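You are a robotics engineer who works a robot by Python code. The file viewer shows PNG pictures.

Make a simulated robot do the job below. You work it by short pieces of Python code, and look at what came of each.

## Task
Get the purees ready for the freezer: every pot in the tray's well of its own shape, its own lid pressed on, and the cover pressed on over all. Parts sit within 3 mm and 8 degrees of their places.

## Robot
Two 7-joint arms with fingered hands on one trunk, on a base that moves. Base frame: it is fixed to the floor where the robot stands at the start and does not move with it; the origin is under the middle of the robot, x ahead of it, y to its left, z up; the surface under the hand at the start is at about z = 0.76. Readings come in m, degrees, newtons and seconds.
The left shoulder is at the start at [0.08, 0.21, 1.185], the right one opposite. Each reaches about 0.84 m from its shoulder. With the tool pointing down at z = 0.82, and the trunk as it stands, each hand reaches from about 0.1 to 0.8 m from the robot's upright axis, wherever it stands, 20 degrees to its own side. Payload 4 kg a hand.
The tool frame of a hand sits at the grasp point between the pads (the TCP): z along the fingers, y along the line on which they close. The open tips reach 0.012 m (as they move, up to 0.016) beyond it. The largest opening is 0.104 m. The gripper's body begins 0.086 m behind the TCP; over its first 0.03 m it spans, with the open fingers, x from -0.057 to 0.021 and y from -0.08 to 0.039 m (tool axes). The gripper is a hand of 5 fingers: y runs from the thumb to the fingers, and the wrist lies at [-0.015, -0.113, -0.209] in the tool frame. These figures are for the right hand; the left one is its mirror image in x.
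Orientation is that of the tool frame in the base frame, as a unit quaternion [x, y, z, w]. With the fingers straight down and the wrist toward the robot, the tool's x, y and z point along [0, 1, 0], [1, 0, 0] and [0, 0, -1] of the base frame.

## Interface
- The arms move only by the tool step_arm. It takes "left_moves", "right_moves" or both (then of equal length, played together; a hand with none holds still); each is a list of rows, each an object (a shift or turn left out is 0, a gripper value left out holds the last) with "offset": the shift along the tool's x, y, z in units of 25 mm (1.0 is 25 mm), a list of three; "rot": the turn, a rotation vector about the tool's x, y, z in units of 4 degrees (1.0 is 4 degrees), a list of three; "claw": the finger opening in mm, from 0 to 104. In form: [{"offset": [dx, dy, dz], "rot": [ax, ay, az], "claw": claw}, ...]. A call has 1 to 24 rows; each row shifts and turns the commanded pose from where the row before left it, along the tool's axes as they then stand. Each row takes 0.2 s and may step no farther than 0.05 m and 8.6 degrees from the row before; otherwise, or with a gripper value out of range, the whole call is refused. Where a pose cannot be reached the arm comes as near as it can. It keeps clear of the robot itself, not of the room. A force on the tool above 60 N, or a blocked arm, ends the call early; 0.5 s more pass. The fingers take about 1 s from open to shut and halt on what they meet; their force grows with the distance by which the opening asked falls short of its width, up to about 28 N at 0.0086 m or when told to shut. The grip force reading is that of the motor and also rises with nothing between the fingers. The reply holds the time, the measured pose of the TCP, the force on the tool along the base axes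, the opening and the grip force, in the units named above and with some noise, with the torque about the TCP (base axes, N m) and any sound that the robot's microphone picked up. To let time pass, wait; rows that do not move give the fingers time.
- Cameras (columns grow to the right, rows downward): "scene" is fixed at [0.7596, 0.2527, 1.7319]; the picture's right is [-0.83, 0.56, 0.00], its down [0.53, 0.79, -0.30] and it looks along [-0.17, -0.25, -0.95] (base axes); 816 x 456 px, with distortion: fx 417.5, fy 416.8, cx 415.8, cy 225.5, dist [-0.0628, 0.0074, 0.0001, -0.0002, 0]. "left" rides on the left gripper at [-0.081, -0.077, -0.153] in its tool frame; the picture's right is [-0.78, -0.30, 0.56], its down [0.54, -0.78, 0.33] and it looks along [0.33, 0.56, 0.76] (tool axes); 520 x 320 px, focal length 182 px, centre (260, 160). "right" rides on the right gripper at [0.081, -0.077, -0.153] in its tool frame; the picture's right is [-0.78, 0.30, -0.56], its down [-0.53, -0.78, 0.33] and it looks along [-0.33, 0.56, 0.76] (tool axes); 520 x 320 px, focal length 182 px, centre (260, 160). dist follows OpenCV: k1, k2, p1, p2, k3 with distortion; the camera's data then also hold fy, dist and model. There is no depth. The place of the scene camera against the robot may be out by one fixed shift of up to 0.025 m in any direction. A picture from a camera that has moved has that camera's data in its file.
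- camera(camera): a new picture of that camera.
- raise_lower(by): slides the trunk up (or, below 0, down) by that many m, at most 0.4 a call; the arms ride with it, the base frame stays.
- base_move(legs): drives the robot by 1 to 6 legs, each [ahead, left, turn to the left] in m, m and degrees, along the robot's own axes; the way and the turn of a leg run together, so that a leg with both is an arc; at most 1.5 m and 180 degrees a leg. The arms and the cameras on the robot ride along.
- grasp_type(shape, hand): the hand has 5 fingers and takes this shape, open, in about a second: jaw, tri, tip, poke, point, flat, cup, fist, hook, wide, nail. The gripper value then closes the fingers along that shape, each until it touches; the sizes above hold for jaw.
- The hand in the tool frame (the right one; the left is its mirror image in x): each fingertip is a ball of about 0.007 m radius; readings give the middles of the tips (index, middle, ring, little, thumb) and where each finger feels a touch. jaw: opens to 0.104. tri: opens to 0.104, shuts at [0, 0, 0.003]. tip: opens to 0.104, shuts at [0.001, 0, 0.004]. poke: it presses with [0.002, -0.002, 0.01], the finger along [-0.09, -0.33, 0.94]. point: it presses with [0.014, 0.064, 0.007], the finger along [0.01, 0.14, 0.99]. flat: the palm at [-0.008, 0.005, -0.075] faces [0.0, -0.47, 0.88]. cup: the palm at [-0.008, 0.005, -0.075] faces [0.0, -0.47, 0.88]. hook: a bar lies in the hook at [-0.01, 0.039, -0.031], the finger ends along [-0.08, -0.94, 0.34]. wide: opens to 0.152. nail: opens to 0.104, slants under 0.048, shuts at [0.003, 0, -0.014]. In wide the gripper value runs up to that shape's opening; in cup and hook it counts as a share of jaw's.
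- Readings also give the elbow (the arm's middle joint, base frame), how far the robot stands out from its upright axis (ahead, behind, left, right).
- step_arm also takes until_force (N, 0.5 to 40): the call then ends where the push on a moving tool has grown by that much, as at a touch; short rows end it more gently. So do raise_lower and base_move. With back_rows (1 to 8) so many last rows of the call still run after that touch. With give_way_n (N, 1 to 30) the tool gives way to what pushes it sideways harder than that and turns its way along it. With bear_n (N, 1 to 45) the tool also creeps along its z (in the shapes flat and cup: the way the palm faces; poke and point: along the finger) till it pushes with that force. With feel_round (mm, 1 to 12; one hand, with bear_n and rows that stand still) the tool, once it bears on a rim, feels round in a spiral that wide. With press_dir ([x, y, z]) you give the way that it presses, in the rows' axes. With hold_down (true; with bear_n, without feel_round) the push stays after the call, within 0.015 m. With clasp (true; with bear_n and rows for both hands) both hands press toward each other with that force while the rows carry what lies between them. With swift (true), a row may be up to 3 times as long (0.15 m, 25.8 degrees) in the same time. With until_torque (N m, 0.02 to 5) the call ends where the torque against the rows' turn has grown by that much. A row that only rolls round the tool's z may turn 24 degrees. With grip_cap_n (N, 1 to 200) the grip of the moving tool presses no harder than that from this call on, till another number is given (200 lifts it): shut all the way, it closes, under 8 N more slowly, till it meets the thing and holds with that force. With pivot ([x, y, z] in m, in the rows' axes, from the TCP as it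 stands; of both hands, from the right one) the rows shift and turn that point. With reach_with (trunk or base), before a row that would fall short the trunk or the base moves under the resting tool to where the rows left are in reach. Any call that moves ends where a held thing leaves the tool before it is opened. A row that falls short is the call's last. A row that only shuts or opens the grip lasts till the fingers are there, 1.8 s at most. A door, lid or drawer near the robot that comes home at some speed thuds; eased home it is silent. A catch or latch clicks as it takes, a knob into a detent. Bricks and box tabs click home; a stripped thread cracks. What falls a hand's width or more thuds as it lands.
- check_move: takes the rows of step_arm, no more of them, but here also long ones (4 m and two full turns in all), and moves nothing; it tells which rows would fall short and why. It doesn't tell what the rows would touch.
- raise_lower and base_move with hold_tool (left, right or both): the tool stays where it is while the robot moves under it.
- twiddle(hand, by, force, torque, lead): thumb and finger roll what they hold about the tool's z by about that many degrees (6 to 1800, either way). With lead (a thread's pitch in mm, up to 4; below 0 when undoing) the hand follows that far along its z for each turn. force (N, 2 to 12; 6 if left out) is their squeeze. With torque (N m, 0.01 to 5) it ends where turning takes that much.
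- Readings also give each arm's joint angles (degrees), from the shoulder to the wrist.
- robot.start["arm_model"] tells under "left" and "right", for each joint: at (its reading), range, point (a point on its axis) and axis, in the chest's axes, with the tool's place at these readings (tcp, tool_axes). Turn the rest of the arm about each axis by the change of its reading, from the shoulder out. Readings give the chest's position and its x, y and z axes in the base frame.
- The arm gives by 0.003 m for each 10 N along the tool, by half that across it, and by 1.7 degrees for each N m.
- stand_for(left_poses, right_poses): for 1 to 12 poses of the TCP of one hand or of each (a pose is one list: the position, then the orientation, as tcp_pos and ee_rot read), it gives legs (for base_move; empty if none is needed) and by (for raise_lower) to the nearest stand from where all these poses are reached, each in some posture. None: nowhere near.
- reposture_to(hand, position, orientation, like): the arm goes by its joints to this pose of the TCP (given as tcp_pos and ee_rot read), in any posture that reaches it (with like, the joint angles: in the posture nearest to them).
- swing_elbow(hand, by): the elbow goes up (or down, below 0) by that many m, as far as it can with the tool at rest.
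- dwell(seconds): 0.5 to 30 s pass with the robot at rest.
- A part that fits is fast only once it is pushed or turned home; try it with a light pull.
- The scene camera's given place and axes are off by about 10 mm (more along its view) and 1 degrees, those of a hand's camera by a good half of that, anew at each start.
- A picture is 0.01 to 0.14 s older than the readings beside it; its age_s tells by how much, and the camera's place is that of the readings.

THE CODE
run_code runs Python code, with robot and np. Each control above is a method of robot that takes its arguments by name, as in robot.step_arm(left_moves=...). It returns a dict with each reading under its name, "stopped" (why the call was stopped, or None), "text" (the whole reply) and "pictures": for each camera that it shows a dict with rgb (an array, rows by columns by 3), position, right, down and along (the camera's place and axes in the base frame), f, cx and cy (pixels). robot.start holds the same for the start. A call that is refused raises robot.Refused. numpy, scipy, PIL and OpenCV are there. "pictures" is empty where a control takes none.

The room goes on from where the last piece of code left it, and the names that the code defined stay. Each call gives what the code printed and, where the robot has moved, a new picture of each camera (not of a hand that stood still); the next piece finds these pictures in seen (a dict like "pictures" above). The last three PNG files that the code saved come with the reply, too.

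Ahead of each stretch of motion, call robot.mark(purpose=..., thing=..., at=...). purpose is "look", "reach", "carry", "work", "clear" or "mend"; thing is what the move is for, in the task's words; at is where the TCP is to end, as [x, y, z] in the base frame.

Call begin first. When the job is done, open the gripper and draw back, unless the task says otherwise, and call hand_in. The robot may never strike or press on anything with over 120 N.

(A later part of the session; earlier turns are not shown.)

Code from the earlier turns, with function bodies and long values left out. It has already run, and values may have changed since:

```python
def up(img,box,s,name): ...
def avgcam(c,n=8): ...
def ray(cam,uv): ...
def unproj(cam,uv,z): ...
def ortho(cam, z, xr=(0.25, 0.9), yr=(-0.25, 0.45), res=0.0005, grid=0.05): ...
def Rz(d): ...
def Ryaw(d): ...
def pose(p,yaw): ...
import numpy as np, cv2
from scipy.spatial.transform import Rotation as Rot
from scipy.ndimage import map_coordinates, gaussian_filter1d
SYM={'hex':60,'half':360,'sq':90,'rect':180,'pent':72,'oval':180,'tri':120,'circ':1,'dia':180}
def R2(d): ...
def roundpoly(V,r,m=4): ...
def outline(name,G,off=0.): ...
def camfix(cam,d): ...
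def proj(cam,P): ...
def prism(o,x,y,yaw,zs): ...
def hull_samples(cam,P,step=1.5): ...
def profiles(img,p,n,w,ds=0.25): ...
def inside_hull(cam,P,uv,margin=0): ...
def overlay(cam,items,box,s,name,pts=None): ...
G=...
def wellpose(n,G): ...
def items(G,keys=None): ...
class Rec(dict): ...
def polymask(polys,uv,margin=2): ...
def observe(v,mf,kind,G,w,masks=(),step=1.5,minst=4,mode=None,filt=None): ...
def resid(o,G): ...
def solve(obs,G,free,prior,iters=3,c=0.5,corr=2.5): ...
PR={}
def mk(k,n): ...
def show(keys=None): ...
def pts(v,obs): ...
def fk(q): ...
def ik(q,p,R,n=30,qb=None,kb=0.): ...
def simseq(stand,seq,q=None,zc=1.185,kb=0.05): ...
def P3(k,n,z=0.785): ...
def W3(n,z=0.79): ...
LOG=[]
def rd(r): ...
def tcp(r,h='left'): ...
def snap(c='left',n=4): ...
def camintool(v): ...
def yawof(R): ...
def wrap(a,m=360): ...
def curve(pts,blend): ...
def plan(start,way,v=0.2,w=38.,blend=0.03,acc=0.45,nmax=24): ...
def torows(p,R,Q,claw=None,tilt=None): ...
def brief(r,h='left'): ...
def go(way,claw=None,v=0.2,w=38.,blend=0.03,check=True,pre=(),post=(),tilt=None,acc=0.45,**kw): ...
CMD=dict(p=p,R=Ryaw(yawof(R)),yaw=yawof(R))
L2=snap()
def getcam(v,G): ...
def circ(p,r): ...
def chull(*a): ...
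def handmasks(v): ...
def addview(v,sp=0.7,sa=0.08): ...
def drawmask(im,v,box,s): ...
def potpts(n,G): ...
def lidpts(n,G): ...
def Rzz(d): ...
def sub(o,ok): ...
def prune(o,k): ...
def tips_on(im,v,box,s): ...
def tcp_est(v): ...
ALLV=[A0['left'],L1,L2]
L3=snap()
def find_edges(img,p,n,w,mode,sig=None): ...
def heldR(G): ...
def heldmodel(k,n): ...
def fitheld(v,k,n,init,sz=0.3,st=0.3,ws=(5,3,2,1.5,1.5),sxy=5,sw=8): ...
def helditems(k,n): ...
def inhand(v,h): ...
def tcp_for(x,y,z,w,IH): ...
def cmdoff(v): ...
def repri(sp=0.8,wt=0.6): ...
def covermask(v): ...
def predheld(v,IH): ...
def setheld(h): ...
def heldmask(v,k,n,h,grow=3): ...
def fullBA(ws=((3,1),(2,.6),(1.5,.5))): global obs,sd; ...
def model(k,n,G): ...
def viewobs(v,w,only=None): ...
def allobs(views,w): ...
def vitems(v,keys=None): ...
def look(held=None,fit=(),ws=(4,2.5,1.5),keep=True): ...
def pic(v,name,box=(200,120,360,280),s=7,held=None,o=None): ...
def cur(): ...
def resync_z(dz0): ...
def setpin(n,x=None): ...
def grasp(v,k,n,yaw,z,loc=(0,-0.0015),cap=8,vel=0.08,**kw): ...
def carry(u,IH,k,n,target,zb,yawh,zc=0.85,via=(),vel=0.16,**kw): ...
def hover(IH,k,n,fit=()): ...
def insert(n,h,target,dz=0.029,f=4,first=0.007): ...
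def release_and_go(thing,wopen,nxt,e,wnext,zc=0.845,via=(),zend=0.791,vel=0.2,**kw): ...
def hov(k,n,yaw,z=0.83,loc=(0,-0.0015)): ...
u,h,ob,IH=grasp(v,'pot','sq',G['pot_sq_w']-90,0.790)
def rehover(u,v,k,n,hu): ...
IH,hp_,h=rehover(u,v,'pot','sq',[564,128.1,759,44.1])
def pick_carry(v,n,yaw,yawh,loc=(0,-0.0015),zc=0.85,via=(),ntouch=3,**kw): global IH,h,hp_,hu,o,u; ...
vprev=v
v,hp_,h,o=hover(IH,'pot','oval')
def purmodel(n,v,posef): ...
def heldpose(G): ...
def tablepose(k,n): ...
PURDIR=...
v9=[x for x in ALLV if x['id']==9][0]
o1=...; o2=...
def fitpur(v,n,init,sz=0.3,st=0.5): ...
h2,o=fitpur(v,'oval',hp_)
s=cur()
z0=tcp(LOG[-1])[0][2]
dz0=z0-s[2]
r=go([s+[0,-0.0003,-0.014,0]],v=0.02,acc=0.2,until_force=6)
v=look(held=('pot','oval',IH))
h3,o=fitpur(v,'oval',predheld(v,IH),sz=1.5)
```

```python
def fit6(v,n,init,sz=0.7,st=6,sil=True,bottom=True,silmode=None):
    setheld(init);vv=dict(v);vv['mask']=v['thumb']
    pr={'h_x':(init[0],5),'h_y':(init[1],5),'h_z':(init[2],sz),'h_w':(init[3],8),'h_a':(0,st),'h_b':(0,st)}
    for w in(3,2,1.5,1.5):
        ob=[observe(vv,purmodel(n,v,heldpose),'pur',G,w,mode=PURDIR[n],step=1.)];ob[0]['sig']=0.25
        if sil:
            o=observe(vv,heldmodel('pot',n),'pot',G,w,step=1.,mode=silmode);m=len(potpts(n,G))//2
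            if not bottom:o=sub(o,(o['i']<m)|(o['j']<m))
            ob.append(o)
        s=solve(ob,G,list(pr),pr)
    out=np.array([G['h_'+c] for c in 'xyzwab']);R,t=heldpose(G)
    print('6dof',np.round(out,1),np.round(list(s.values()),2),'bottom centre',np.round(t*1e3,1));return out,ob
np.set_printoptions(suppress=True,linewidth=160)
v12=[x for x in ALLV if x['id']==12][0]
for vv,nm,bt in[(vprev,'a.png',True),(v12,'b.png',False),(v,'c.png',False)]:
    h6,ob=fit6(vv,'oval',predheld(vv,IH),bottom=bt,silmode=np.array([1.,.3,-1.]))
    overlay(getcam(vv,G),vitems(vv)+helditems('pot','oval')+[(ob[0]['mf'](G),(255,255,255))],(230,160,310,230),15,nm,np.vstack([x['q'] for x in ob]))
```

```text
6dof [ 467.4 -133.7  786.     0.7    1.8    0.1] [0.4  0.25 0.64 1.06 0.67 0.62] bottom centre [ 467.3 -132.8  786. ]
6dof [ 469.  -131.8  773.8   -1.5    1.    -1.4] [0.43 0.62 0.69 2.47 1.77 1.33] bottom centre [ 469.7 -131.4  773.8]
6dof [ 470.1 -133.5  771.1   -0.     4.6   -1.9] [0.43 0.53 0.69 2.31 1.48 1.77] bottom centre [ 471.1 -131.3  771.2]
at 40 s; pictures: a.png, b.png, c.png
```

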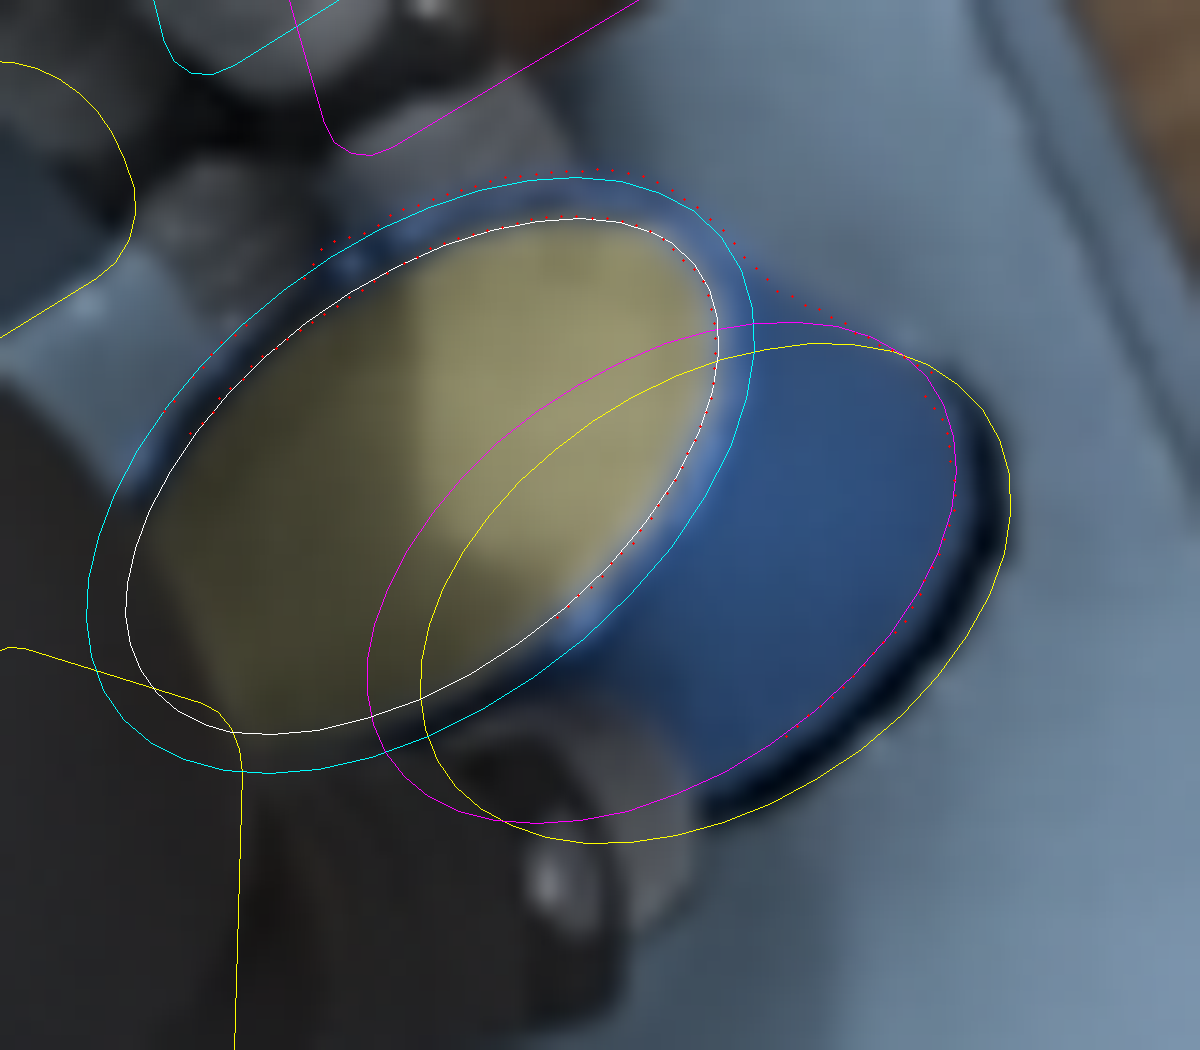

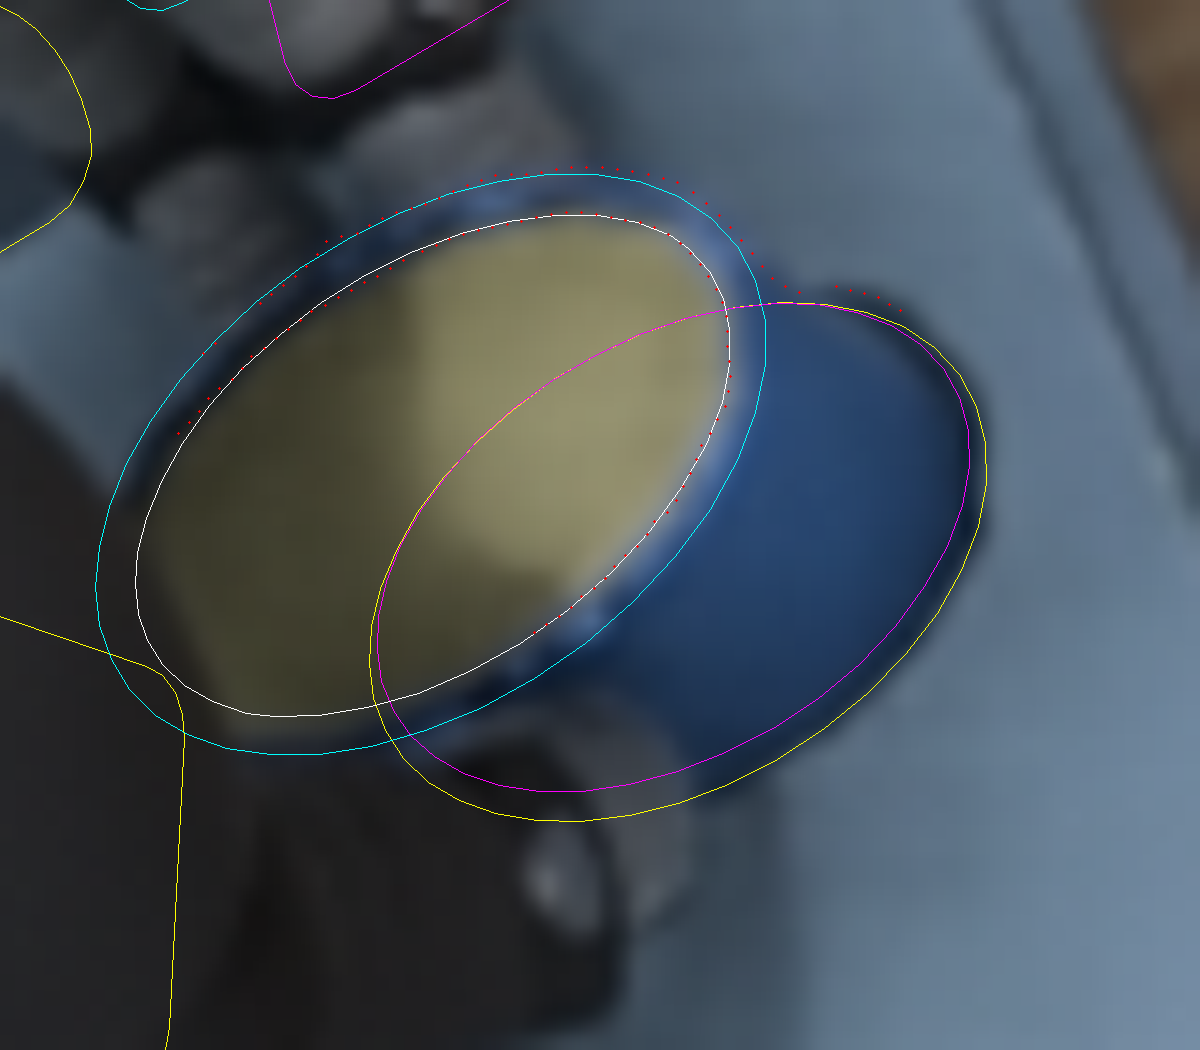

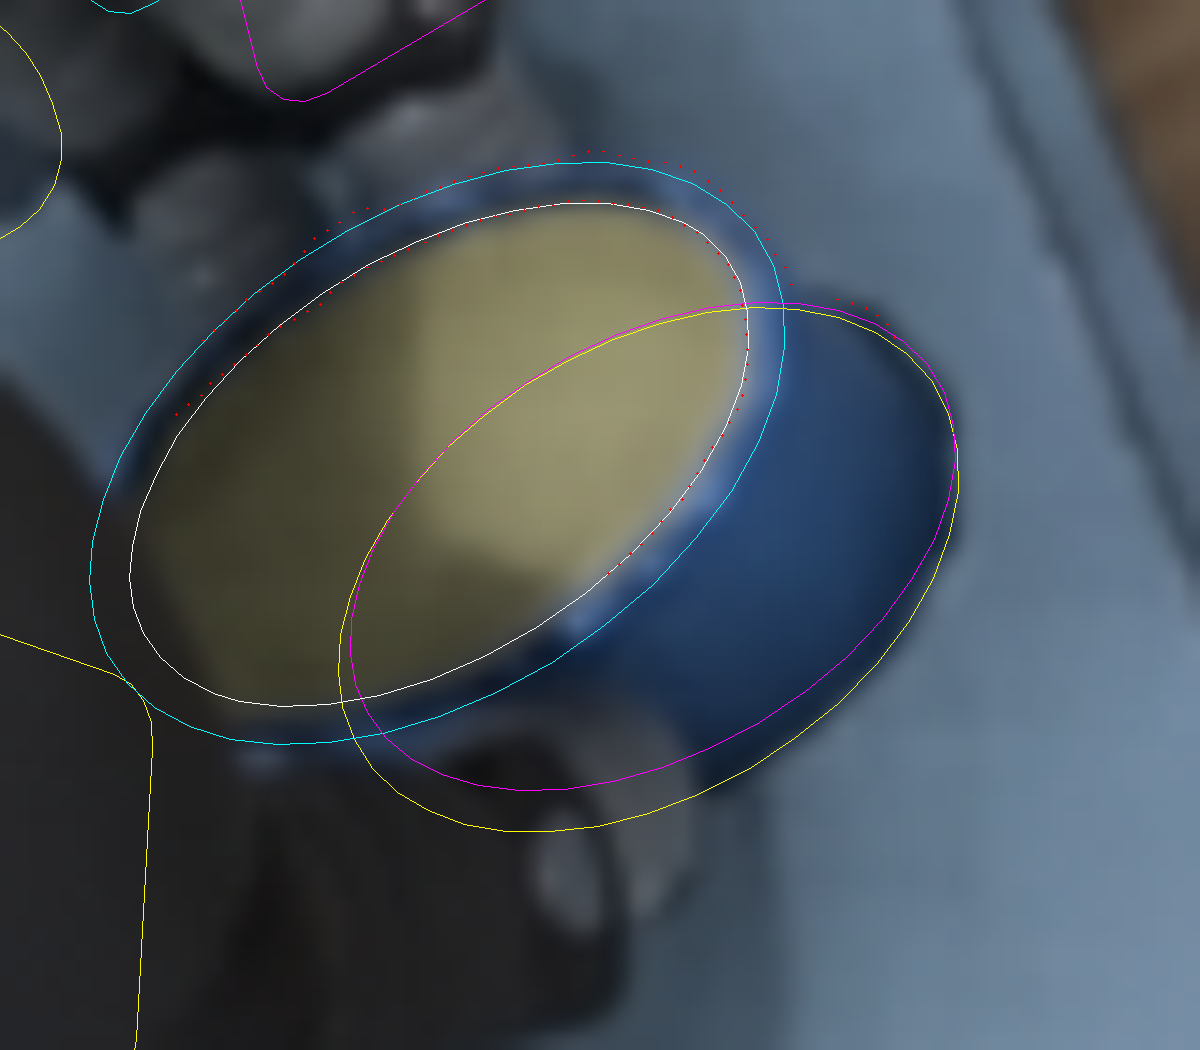

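```python
robot.mark(purpose='mend',thing='oval pot',at=[0.468,-0.133,0.812])
s=cur()
r=go([s+[-0.001,0,0.011,0]],v=0.03,acc=0.2,tilt=[0,-3.5,0])
v=look(held=('pot','oval',IH))
h6,ob=fit6(v,'oval',predheld(v,IH),silmode=np.array([1.,.3,-1.]));print(np.round(wellpose('oval',G),1))
overlay(getcam(v,G),vitems(v)+helditems('pot','oval')+[(ob[0]['mf'](G),(255,255,255))],(230,160,310,230),15,'a.png',np.vstack([x['q'] for x in ob]))
h7,ob=fit6(v,'oval',predheld(v,IH))
overlay(getcam(v,G),vitems(v)+helditems('pot','oval')+[(ob[0]['mf'](G),(255,255,255))],(230,160,310,230),15,'b.png',np.vstack([x['q'] for x in ob]))
up(v['rgb'],(230,160,310,230),15,'c.png')
```

```text
t 41.2 tcp [ 467.8 -128.6  813.3] yaw 1.7 tilt [ 0.13 -3.32] F [-0.1, 0.2, 0.0] T [0.01, 0.01, -0.04] w 0.0278 gf 8.2 stopped None
  tips [[-8.8, 18.8, 5.5], [8.7, 19.4, 4.0], [0.2, -23.2, 2.9]] q [-36.7, 11.7, -17.3, 101.7, -35.2, -106.6, 79.5] elbow [0.3544, 0.1638, 0.8861] chest z 1.1846
  > left_touch: [[-0.0078, 0.0149, 0.0043], [0.0081, 0.0154, 0.0038], -, -, [-0.0002, -0.0199, 0.0026]]
  > left joints allow a turn about the tool's z of: [290.0, -20.0]
  reading-cmd [ 0.9  0.5 -1.6] rows 3
view 14 [ 1.17 -1.23  0.15 -0.03 -0.02 -0.1 ] sd [0.26 0.28 0.27] tcp_est [ 468.  -131.5  812.9]
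  res {'well_circ': (89, 0.23), 'pin_sq': (19, 0.35), 'lid_dia': (15, 0.08), 'pot_tri': (38, 0.25), 'pot_circ': (34, 0.23), 'pot_dia': (24, 0.48), 'pot_hex': (21, 0.36), 'well_tri': (48, 0.26), 'pot_pent': (34, 0.23), 'lid_rect': (7, 0.46), 'pot_half': (13, 0.17), 'well_dia': (106, 0.13)}
6dof [ 467.7 -132.4  782.3    0.4    1.4   -1.2] [0.4  0.24 0.65 1.07 0.77 0.66] bottom centre [ 468.3 -131.7  782.3]
[ 468.4 -131.4   -2.1]
6dof [ 467.7 -133.8  782.5   -7.1   -3.2    2.3] [0.4  0.22 0.66 1.11 0.59 0.66] bottom centre [ 466.4 -135.2  782.6]
at 41 s; pictures: scene, left, a.png, b.png, c.png
```

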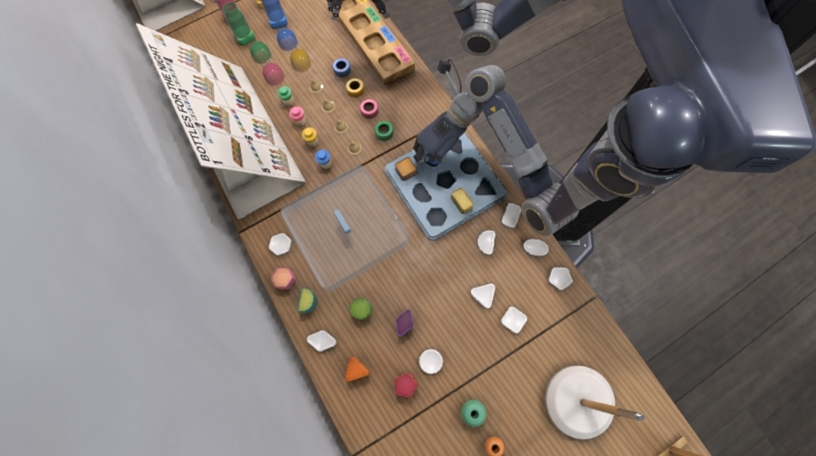

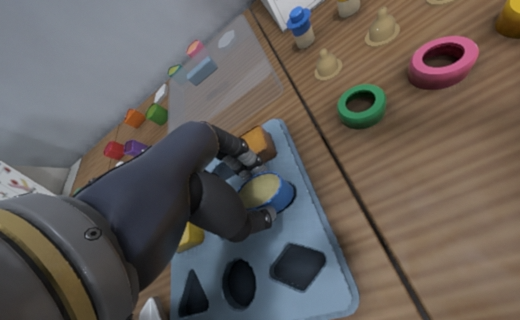

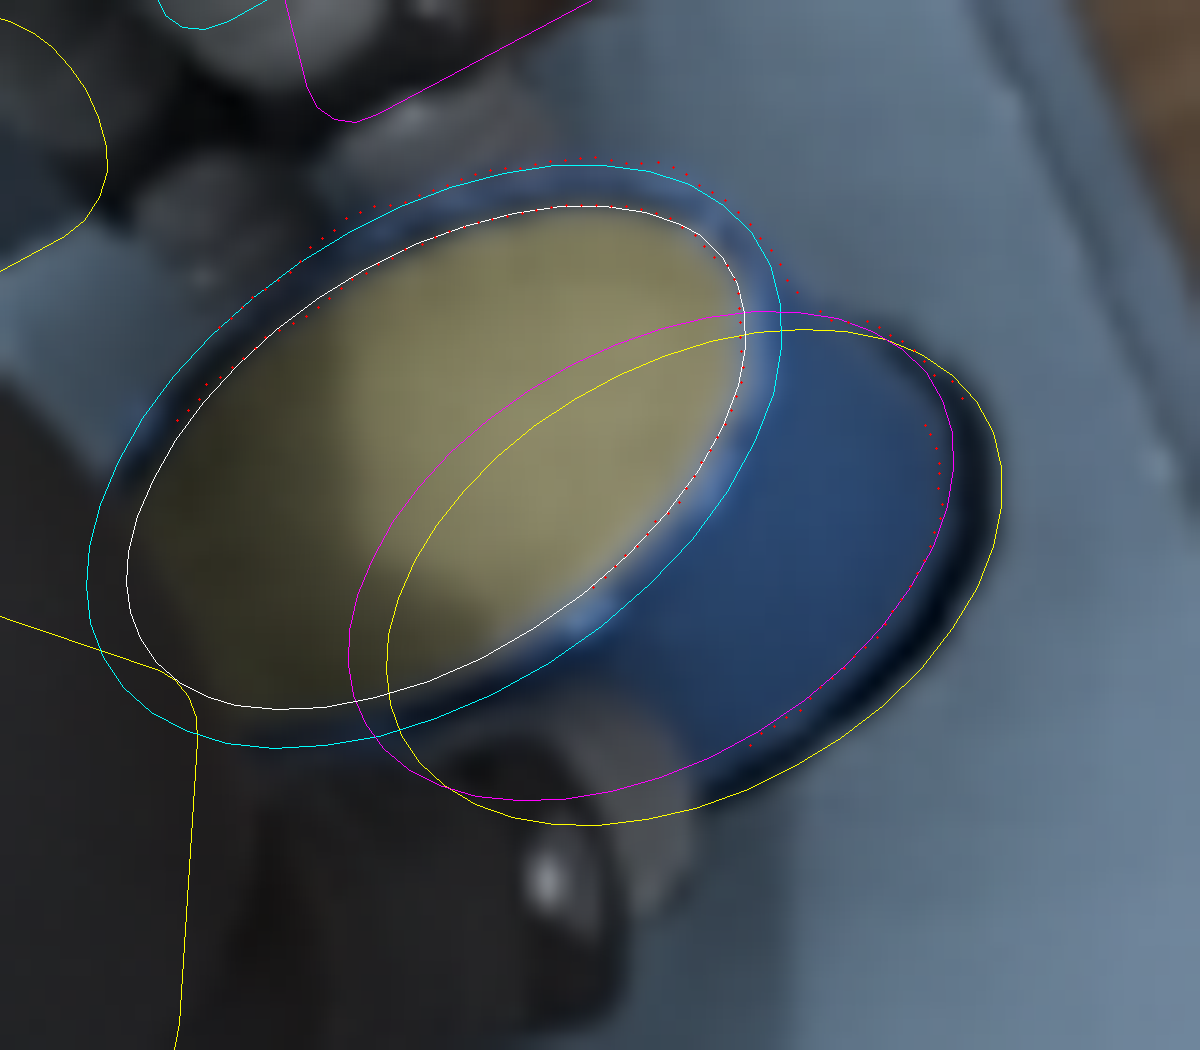

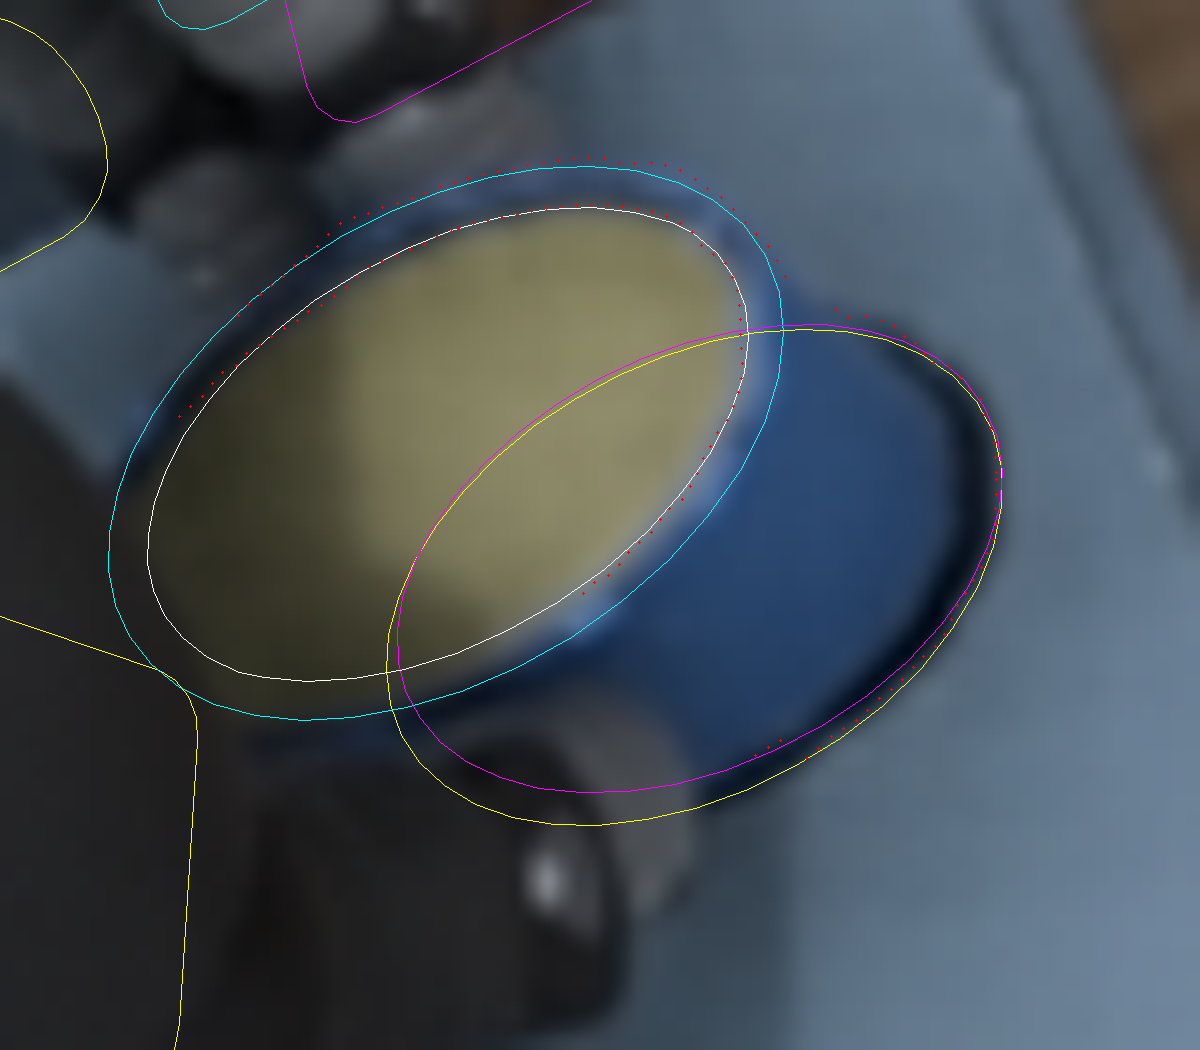

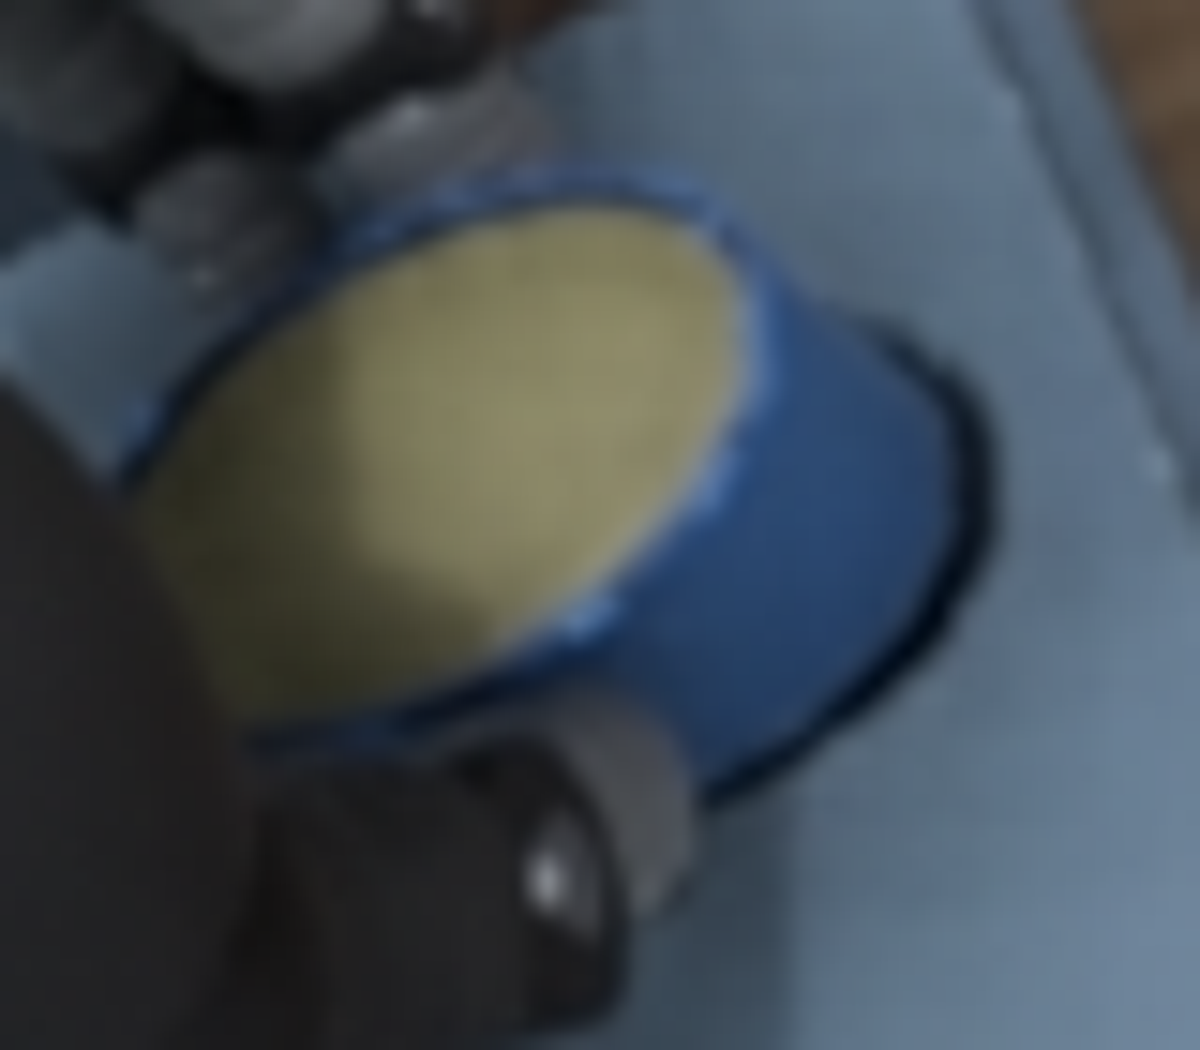

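```python
_find_edges1=find_edges
def find_edges(img,p,n,w,mode,sig=None):
    if not(isinstance(mode,str) and mode=='in'):return _find_edges1(img,p,n,w,mode,sig)
    s,pr=profiles(img,p,n,w+3);r=np.arange(len(p))
    g=gaussian_filter1d(pr,1.6,axis=1,order=1,mode='nearest')*4
    y=g@np.array([.299,.587,.114]);m=np.sqrt(3*y**2+0.5*((g-y[...,None])**2).sum(2))
    loc=np.zeros_like(m,bool);loc[:,1:-1]=(m[:,1:-1]>=m[:,:-2])&(m[:,1:-1]>m[:,2:]);loc[:,np.abs(s)>w]=False
    mx=np.where(loc,m,0).max(1,keepdims=True);good=loc&(m>=0.3*mx)&(m>5)
    k=np.clip(good.argmax(1),12,len(s)-13)
    y0,y1,y2=m[r,k-1],m[r,k],m[r,k+1];den=y0-2*y1+y2
    d=s[k]+0.25*np.clip(np.where(np.abs(den)>1e-9,0.5*(y0-y2)/np.where(den==0,1,den),0),-1,1)
    return d,np.where(good.any(1),y1,0),pr[r,k-10],pr[r,k+8]
def potobs(v,n,mf,posef,w,bottom=True,top=True):
    m=len(potpts(n,G))//2;ob=[]
    o=observe(v,mf,'pot',G,w,step=1.,mode='in')
    if o and bottom:
        lo=((o['i']>=m)*(1-o['t'][:,0])+(o['j']>=m)*o['t'][:,0])>0.3;o=sub(o,lo)
        if o:o['sig']=0.3;ob.append(o)
    if n in PURDIR:
        o=observe(v,purmodel(n,v,posef),'pur',G,w,mode=PURDIR[n],step=1.)
        if o:o['sig']=0.25;ob.append(o)
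    else:
        o=observe(v,mf,'pot',G,w,step=1.)
        if o:
            o=sub(o,(o['i']<m)&(o['j']<m))
            if o:ob.append(o)
    return ob
def fit6(v,n,init,sz=0.7,st=6,sw=8,ws=(3,2,1.5,1.5)):
    setheld(init);vv=dict(v);vv['mask']=v['thumb']
    pr={'h_x':(init[0],5),'h_y':(init[1],5),'h_z':(init[2],sz),'h_w':(init[3],sw),'h_a':(0,st),'h_b':(0,st)}
    for w in ws:
        ob=potobs(vv,n,heldmodel('pot',n),heldpose,w);s=solve(ob,G,list(pr),pr,c=max(.5,w/3))
    out=np.array([G['h_'+c] for c in 'xyzwab']);R,t=heldpose(G)
    print('6dof',np.round(out,1),np.round(list(s.values()),2),'bottom centre',np.round(t*1e3,1),[round(float(np.median(np.abs(resid(o,G)))),2) for o in ob]);return out,ob
# sizes from the views in which the pot stood on the table
for w in(2,1.5,1.5):
    ob=[]
    for vv in [L2,L3,[x for x in ALLV if x['id']==6][0],v9]:
        if 'state' not in vv:continue
        ob+=potobs(vv,'oval',mk('pot','oval'),tablepose('pot','oval'),w)
    s=solve(ob,G,['wall','pd','tp','pot_oval_x','pot_oval_y','pot_oval_w'],PR)
print({k:(round(G[k],2),round(x,2)) for k,x in s.items()})
overlay(getcam(v9,G),vitems(v9),(245,165,325,235),13,'c.png',pts(v9,ob))
fit6(u,'oval',hu,sz=0.3,st=0.3)
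h5,ob=fit6(vprev,'oval',predheld(vprev,IH))
overlay(getcam(vprev,G),vitems(vprev)+helditems('pot','oval'),(230,160,310,230),15,'b.png',np.vstack([x['q'] for x in ob]))
h6,ob=fit6(v,'oval',predheld(v,IH));print(np.round(wellpose('oval',G),1))
overlay(getcam(v,G),vitems(v)+helditems('pot','oval'),(230,160,310,230),15,'a.png',np.vstack([x['q'] for x in ob]))
```

```text
{'wall': (np.float64(2.8), 0.11), 'pd': (np.float64(0.84), 0.26), 'tp': (np.float64(0.2), 0.12), 'pot_oval_x': (np.float64(669.21), 0.12), 'pot_oval_y': (np.float64(269.8), 0.13), 'pot_oval_w': (np.float64(-19.64), 0.43)}
6dof [670.9 268.8 759.1 -22.4   0.2  -0.2] [0.22 0.14 0.29 0.85 0.25 0.25] bottom centre [671.  268.9 759.1] [0.19, 0.14]
6dof [ 467.2 -134.   786.    -1.4    1.7    1.6] [0.39 0.23 0.64 1.   0.5  0.5 ] bottom centre [ 466.5 -133.2  786. ] [0.13, 0.19]
6dof [ 467.5 -132.3  782.5   -0.3    3.4    1.1] [0.38 0.21 0.65 0.97 0.5  0.53] bottom centre [ 467.  -130.7  782.5] [0.16, 0.24]
[ 468.4 -131.4   -2.1]
at 41 s; pictures: c.png, b.png, a.png
```

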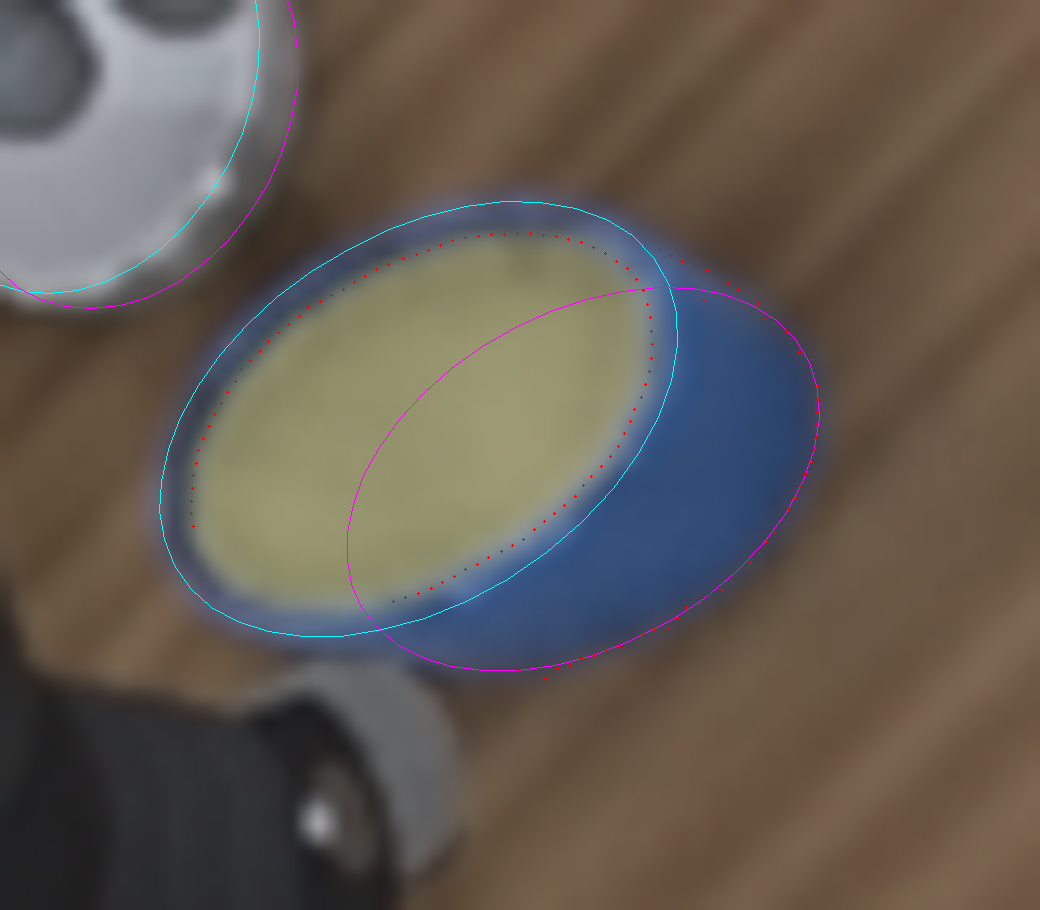

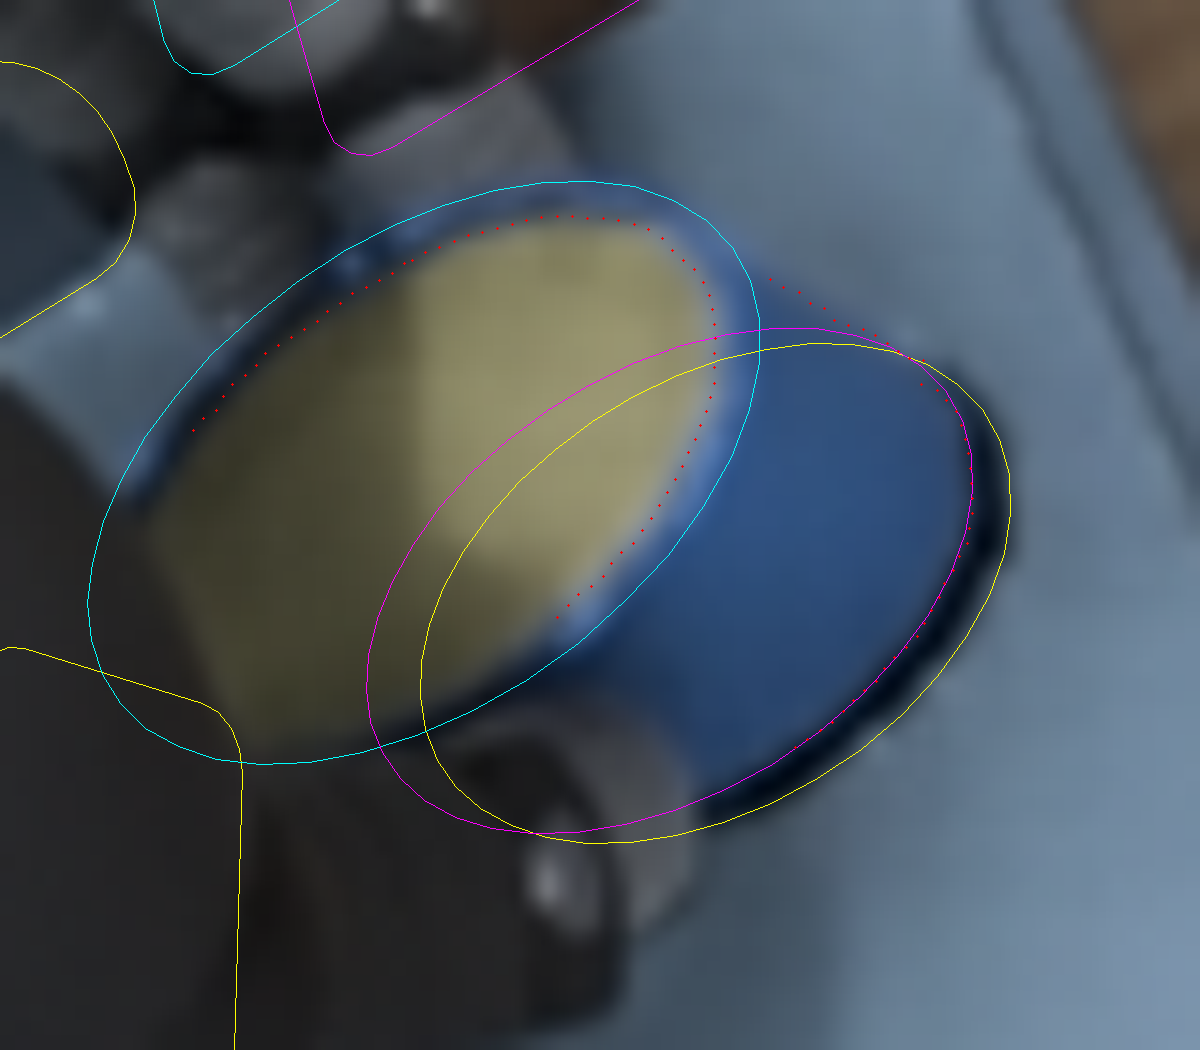

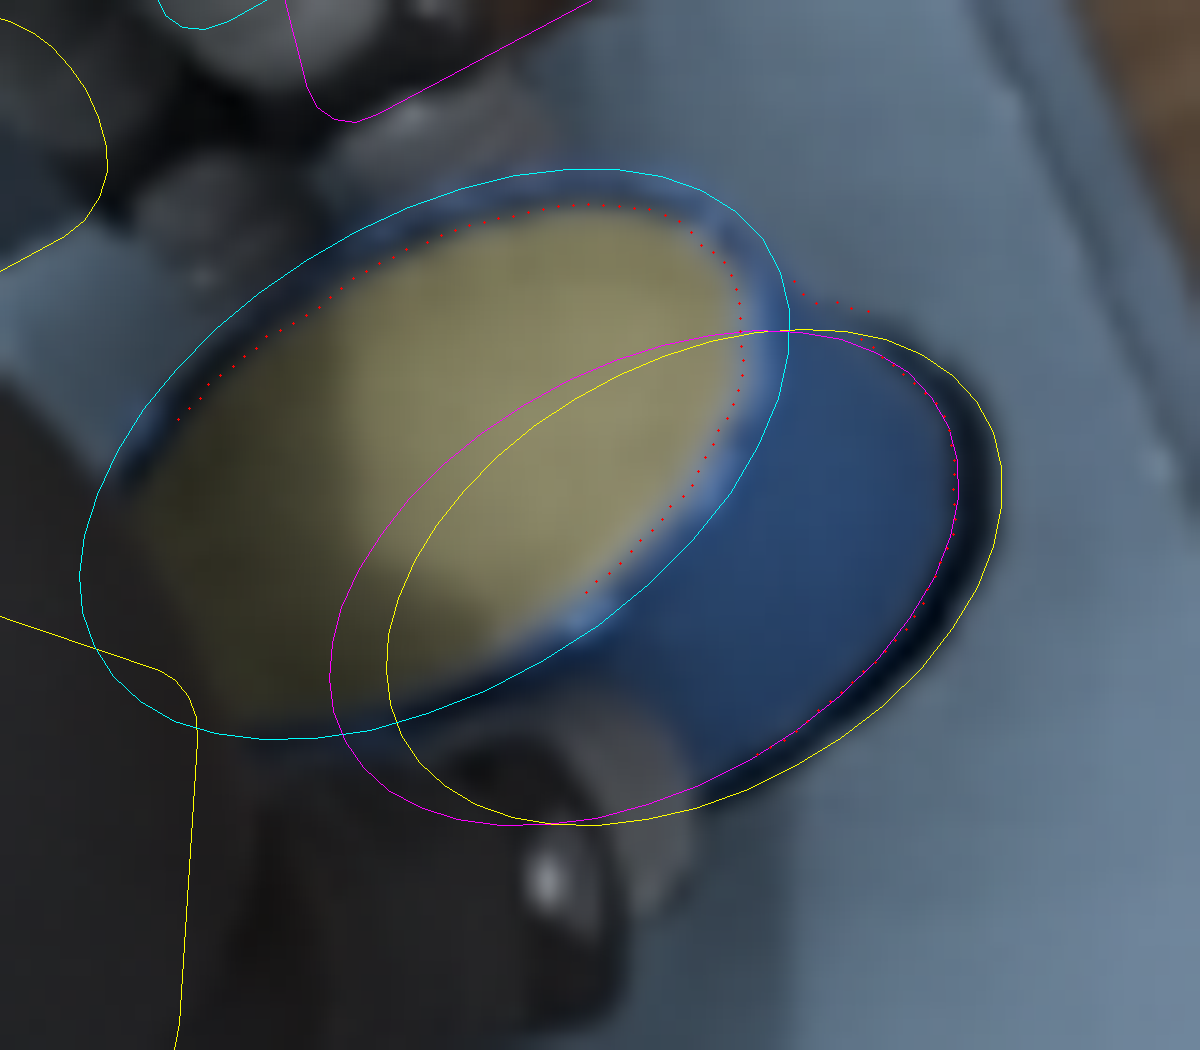

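```python
def align(n,h,target,gain=0.8,dead=0.7,posef=None,rel=None):
    """the change of the commanded pose that puts the held thing's bottom centre over the target, level"""
    setheld(h);R,t=(posef or heldpose)(G);x,y,w=target
    dw=0 if n=='circ' else wrap(w-h[3],SYM[n])
    tl=np.array(h[4:6],float);m=np.linalg.norm(tl);tl=tl*gain*max(0,m-dead)/max(m,1e-9)
    D=Rzz(dw)@Rot.from_rotvec(-np.radians(Rzz(h[3])@np.r_[tl,0])).as_matrix()
    pe,Re=tcp_est(rel);pn=np.array([x/1e3,y/1e3,t[2]])+D@(pe-t)
    Rn=D@CMD['R'];yaw=CMD['yaw']+wrap(yawof(Rn)-CMD['yaw']);tilt=np.degrees(Rot.from_matrix(Ryaw(yaw).T@Rn).as_rotvec())
    d=np.r_[pn-pe,yaw-CMD['yaw']];print('corr',np.round(d*[1e3,1e3,1e3,1],2),'tilt',np.round(tilt,1));return d,tilt,t[2]*1e3
def lower(d,tilt,drop,first,vel=0.022,**kw):
    s=cur();z0=tcp(LOG[-1])[0][2];dz0=z0-s[2]
    nf=2 if first>0.002 else 1
    Q1=np.array([s+(d+[0,0,-first,0])*f for f in ([0.55,1] if nf==2 else [1])]);rows,p,R=torows(CMD['p'],CMD['R'],Q1,tilt=tilt)
    N=int(np.ceil((drop-first)/(vel*0.2)));Q2=np.array([Q1[-1]+[0,0,-(drop-first)*(k+1)/N,0] for k in range(N)]);r2,p,R=torows(p,R,Q2,tilt=tilt)
    r=rd(robot.step_arm(left_moves=rows+r2,**kw));CMD.update(p=p,R=R,yaw=float(Q2[-1,3]));brief(r)
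    if r['stopped']:resync_z(dz0)
    return (z0-tcp(r)[0][2])*1e3
robot.mark(purpose='carry',thing='oval pot',at=[0.468,-0.131,0.795])
x,y,w=wellpose('oval',G)
d,tilt,zb=align('oval',h6,(x,y-0.2,w),gain=0.9,rel=v)
dz=lower(d,tilt,0.023,0.003,until_force=5,give_way_n=1.5);print('bottom above table',zb-dz-G['zt'])
v=look(held=('pot','oval',IH));up(v['rgb'],(225,140,325,240),13,'b.png')
```

```text
corr [ 0.97  0.35  0.02 -1.78] tilt [-0.7 -6.   0. ]
t 43.2 tcp [ 468.1 -130.5  794.3] yaw 0.0 tilt [-0.57 -6.08] F [0.7, 0.4, 0.9] T [0.01, -0.01, 0.02] w 0.0284 gf 8.1 stopped stopped in row 7 (left hand): the force on the tool changed by as much as was asked; the commanded pose now lies on the row's line, as far along as the tool got
  tips [[-8.7, 19.1, 4.8], [8.7, 19.4, 4.0], [0.2, -23.2, 2.9]] q [-35.8, 7.3, -17.3, 102.0, -35.7, -99.4, 81.2] elbow [0.3465, 0.1842, 0.8874] chest z 1.1845
  > left_touch: [[-0.0079, 0.0149, 0.0036], [0.0076, 0.0148, 0.0038], -, -, [0.0002, -0.0186, 0.0026]]
  > left joints allow a turn about the tool's z of: [290.0, -30.0]
  > stopped in row 7 (left hand): the force on the tool changed by as much as was asked; the commanded pose now lies on the row's line, as far along as the tool got
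bottom above table 4.503210038502743
view 15 [ 2.23 -1.72  0.06 -0.03 -0.   -0.1 ] sd [0.21 0.25 0.25] tcp_est [ 469.3 -131.8  794.3]
  res {'well_pent': (16, 0.17), 'well_circ': (83, 0.2), 'pin_sq': (20, 0.47), 'lid_circ': (15, 0.05), 'lid_dia': (13, 0.06), 'pot_tri': (41, 0.21), 'pot_circ': (34, 0.35), 'pot_dia': (39, 0.31), 'pot_hex': (20, 0.37), 'well_tri': (31, 0.2), 'pot_pent': (37, 0.26), 'pot_half': (12, 0.41), 'well_dia': (117, 0.13)}
at 43 s; pictures: scene, left, b.png
```

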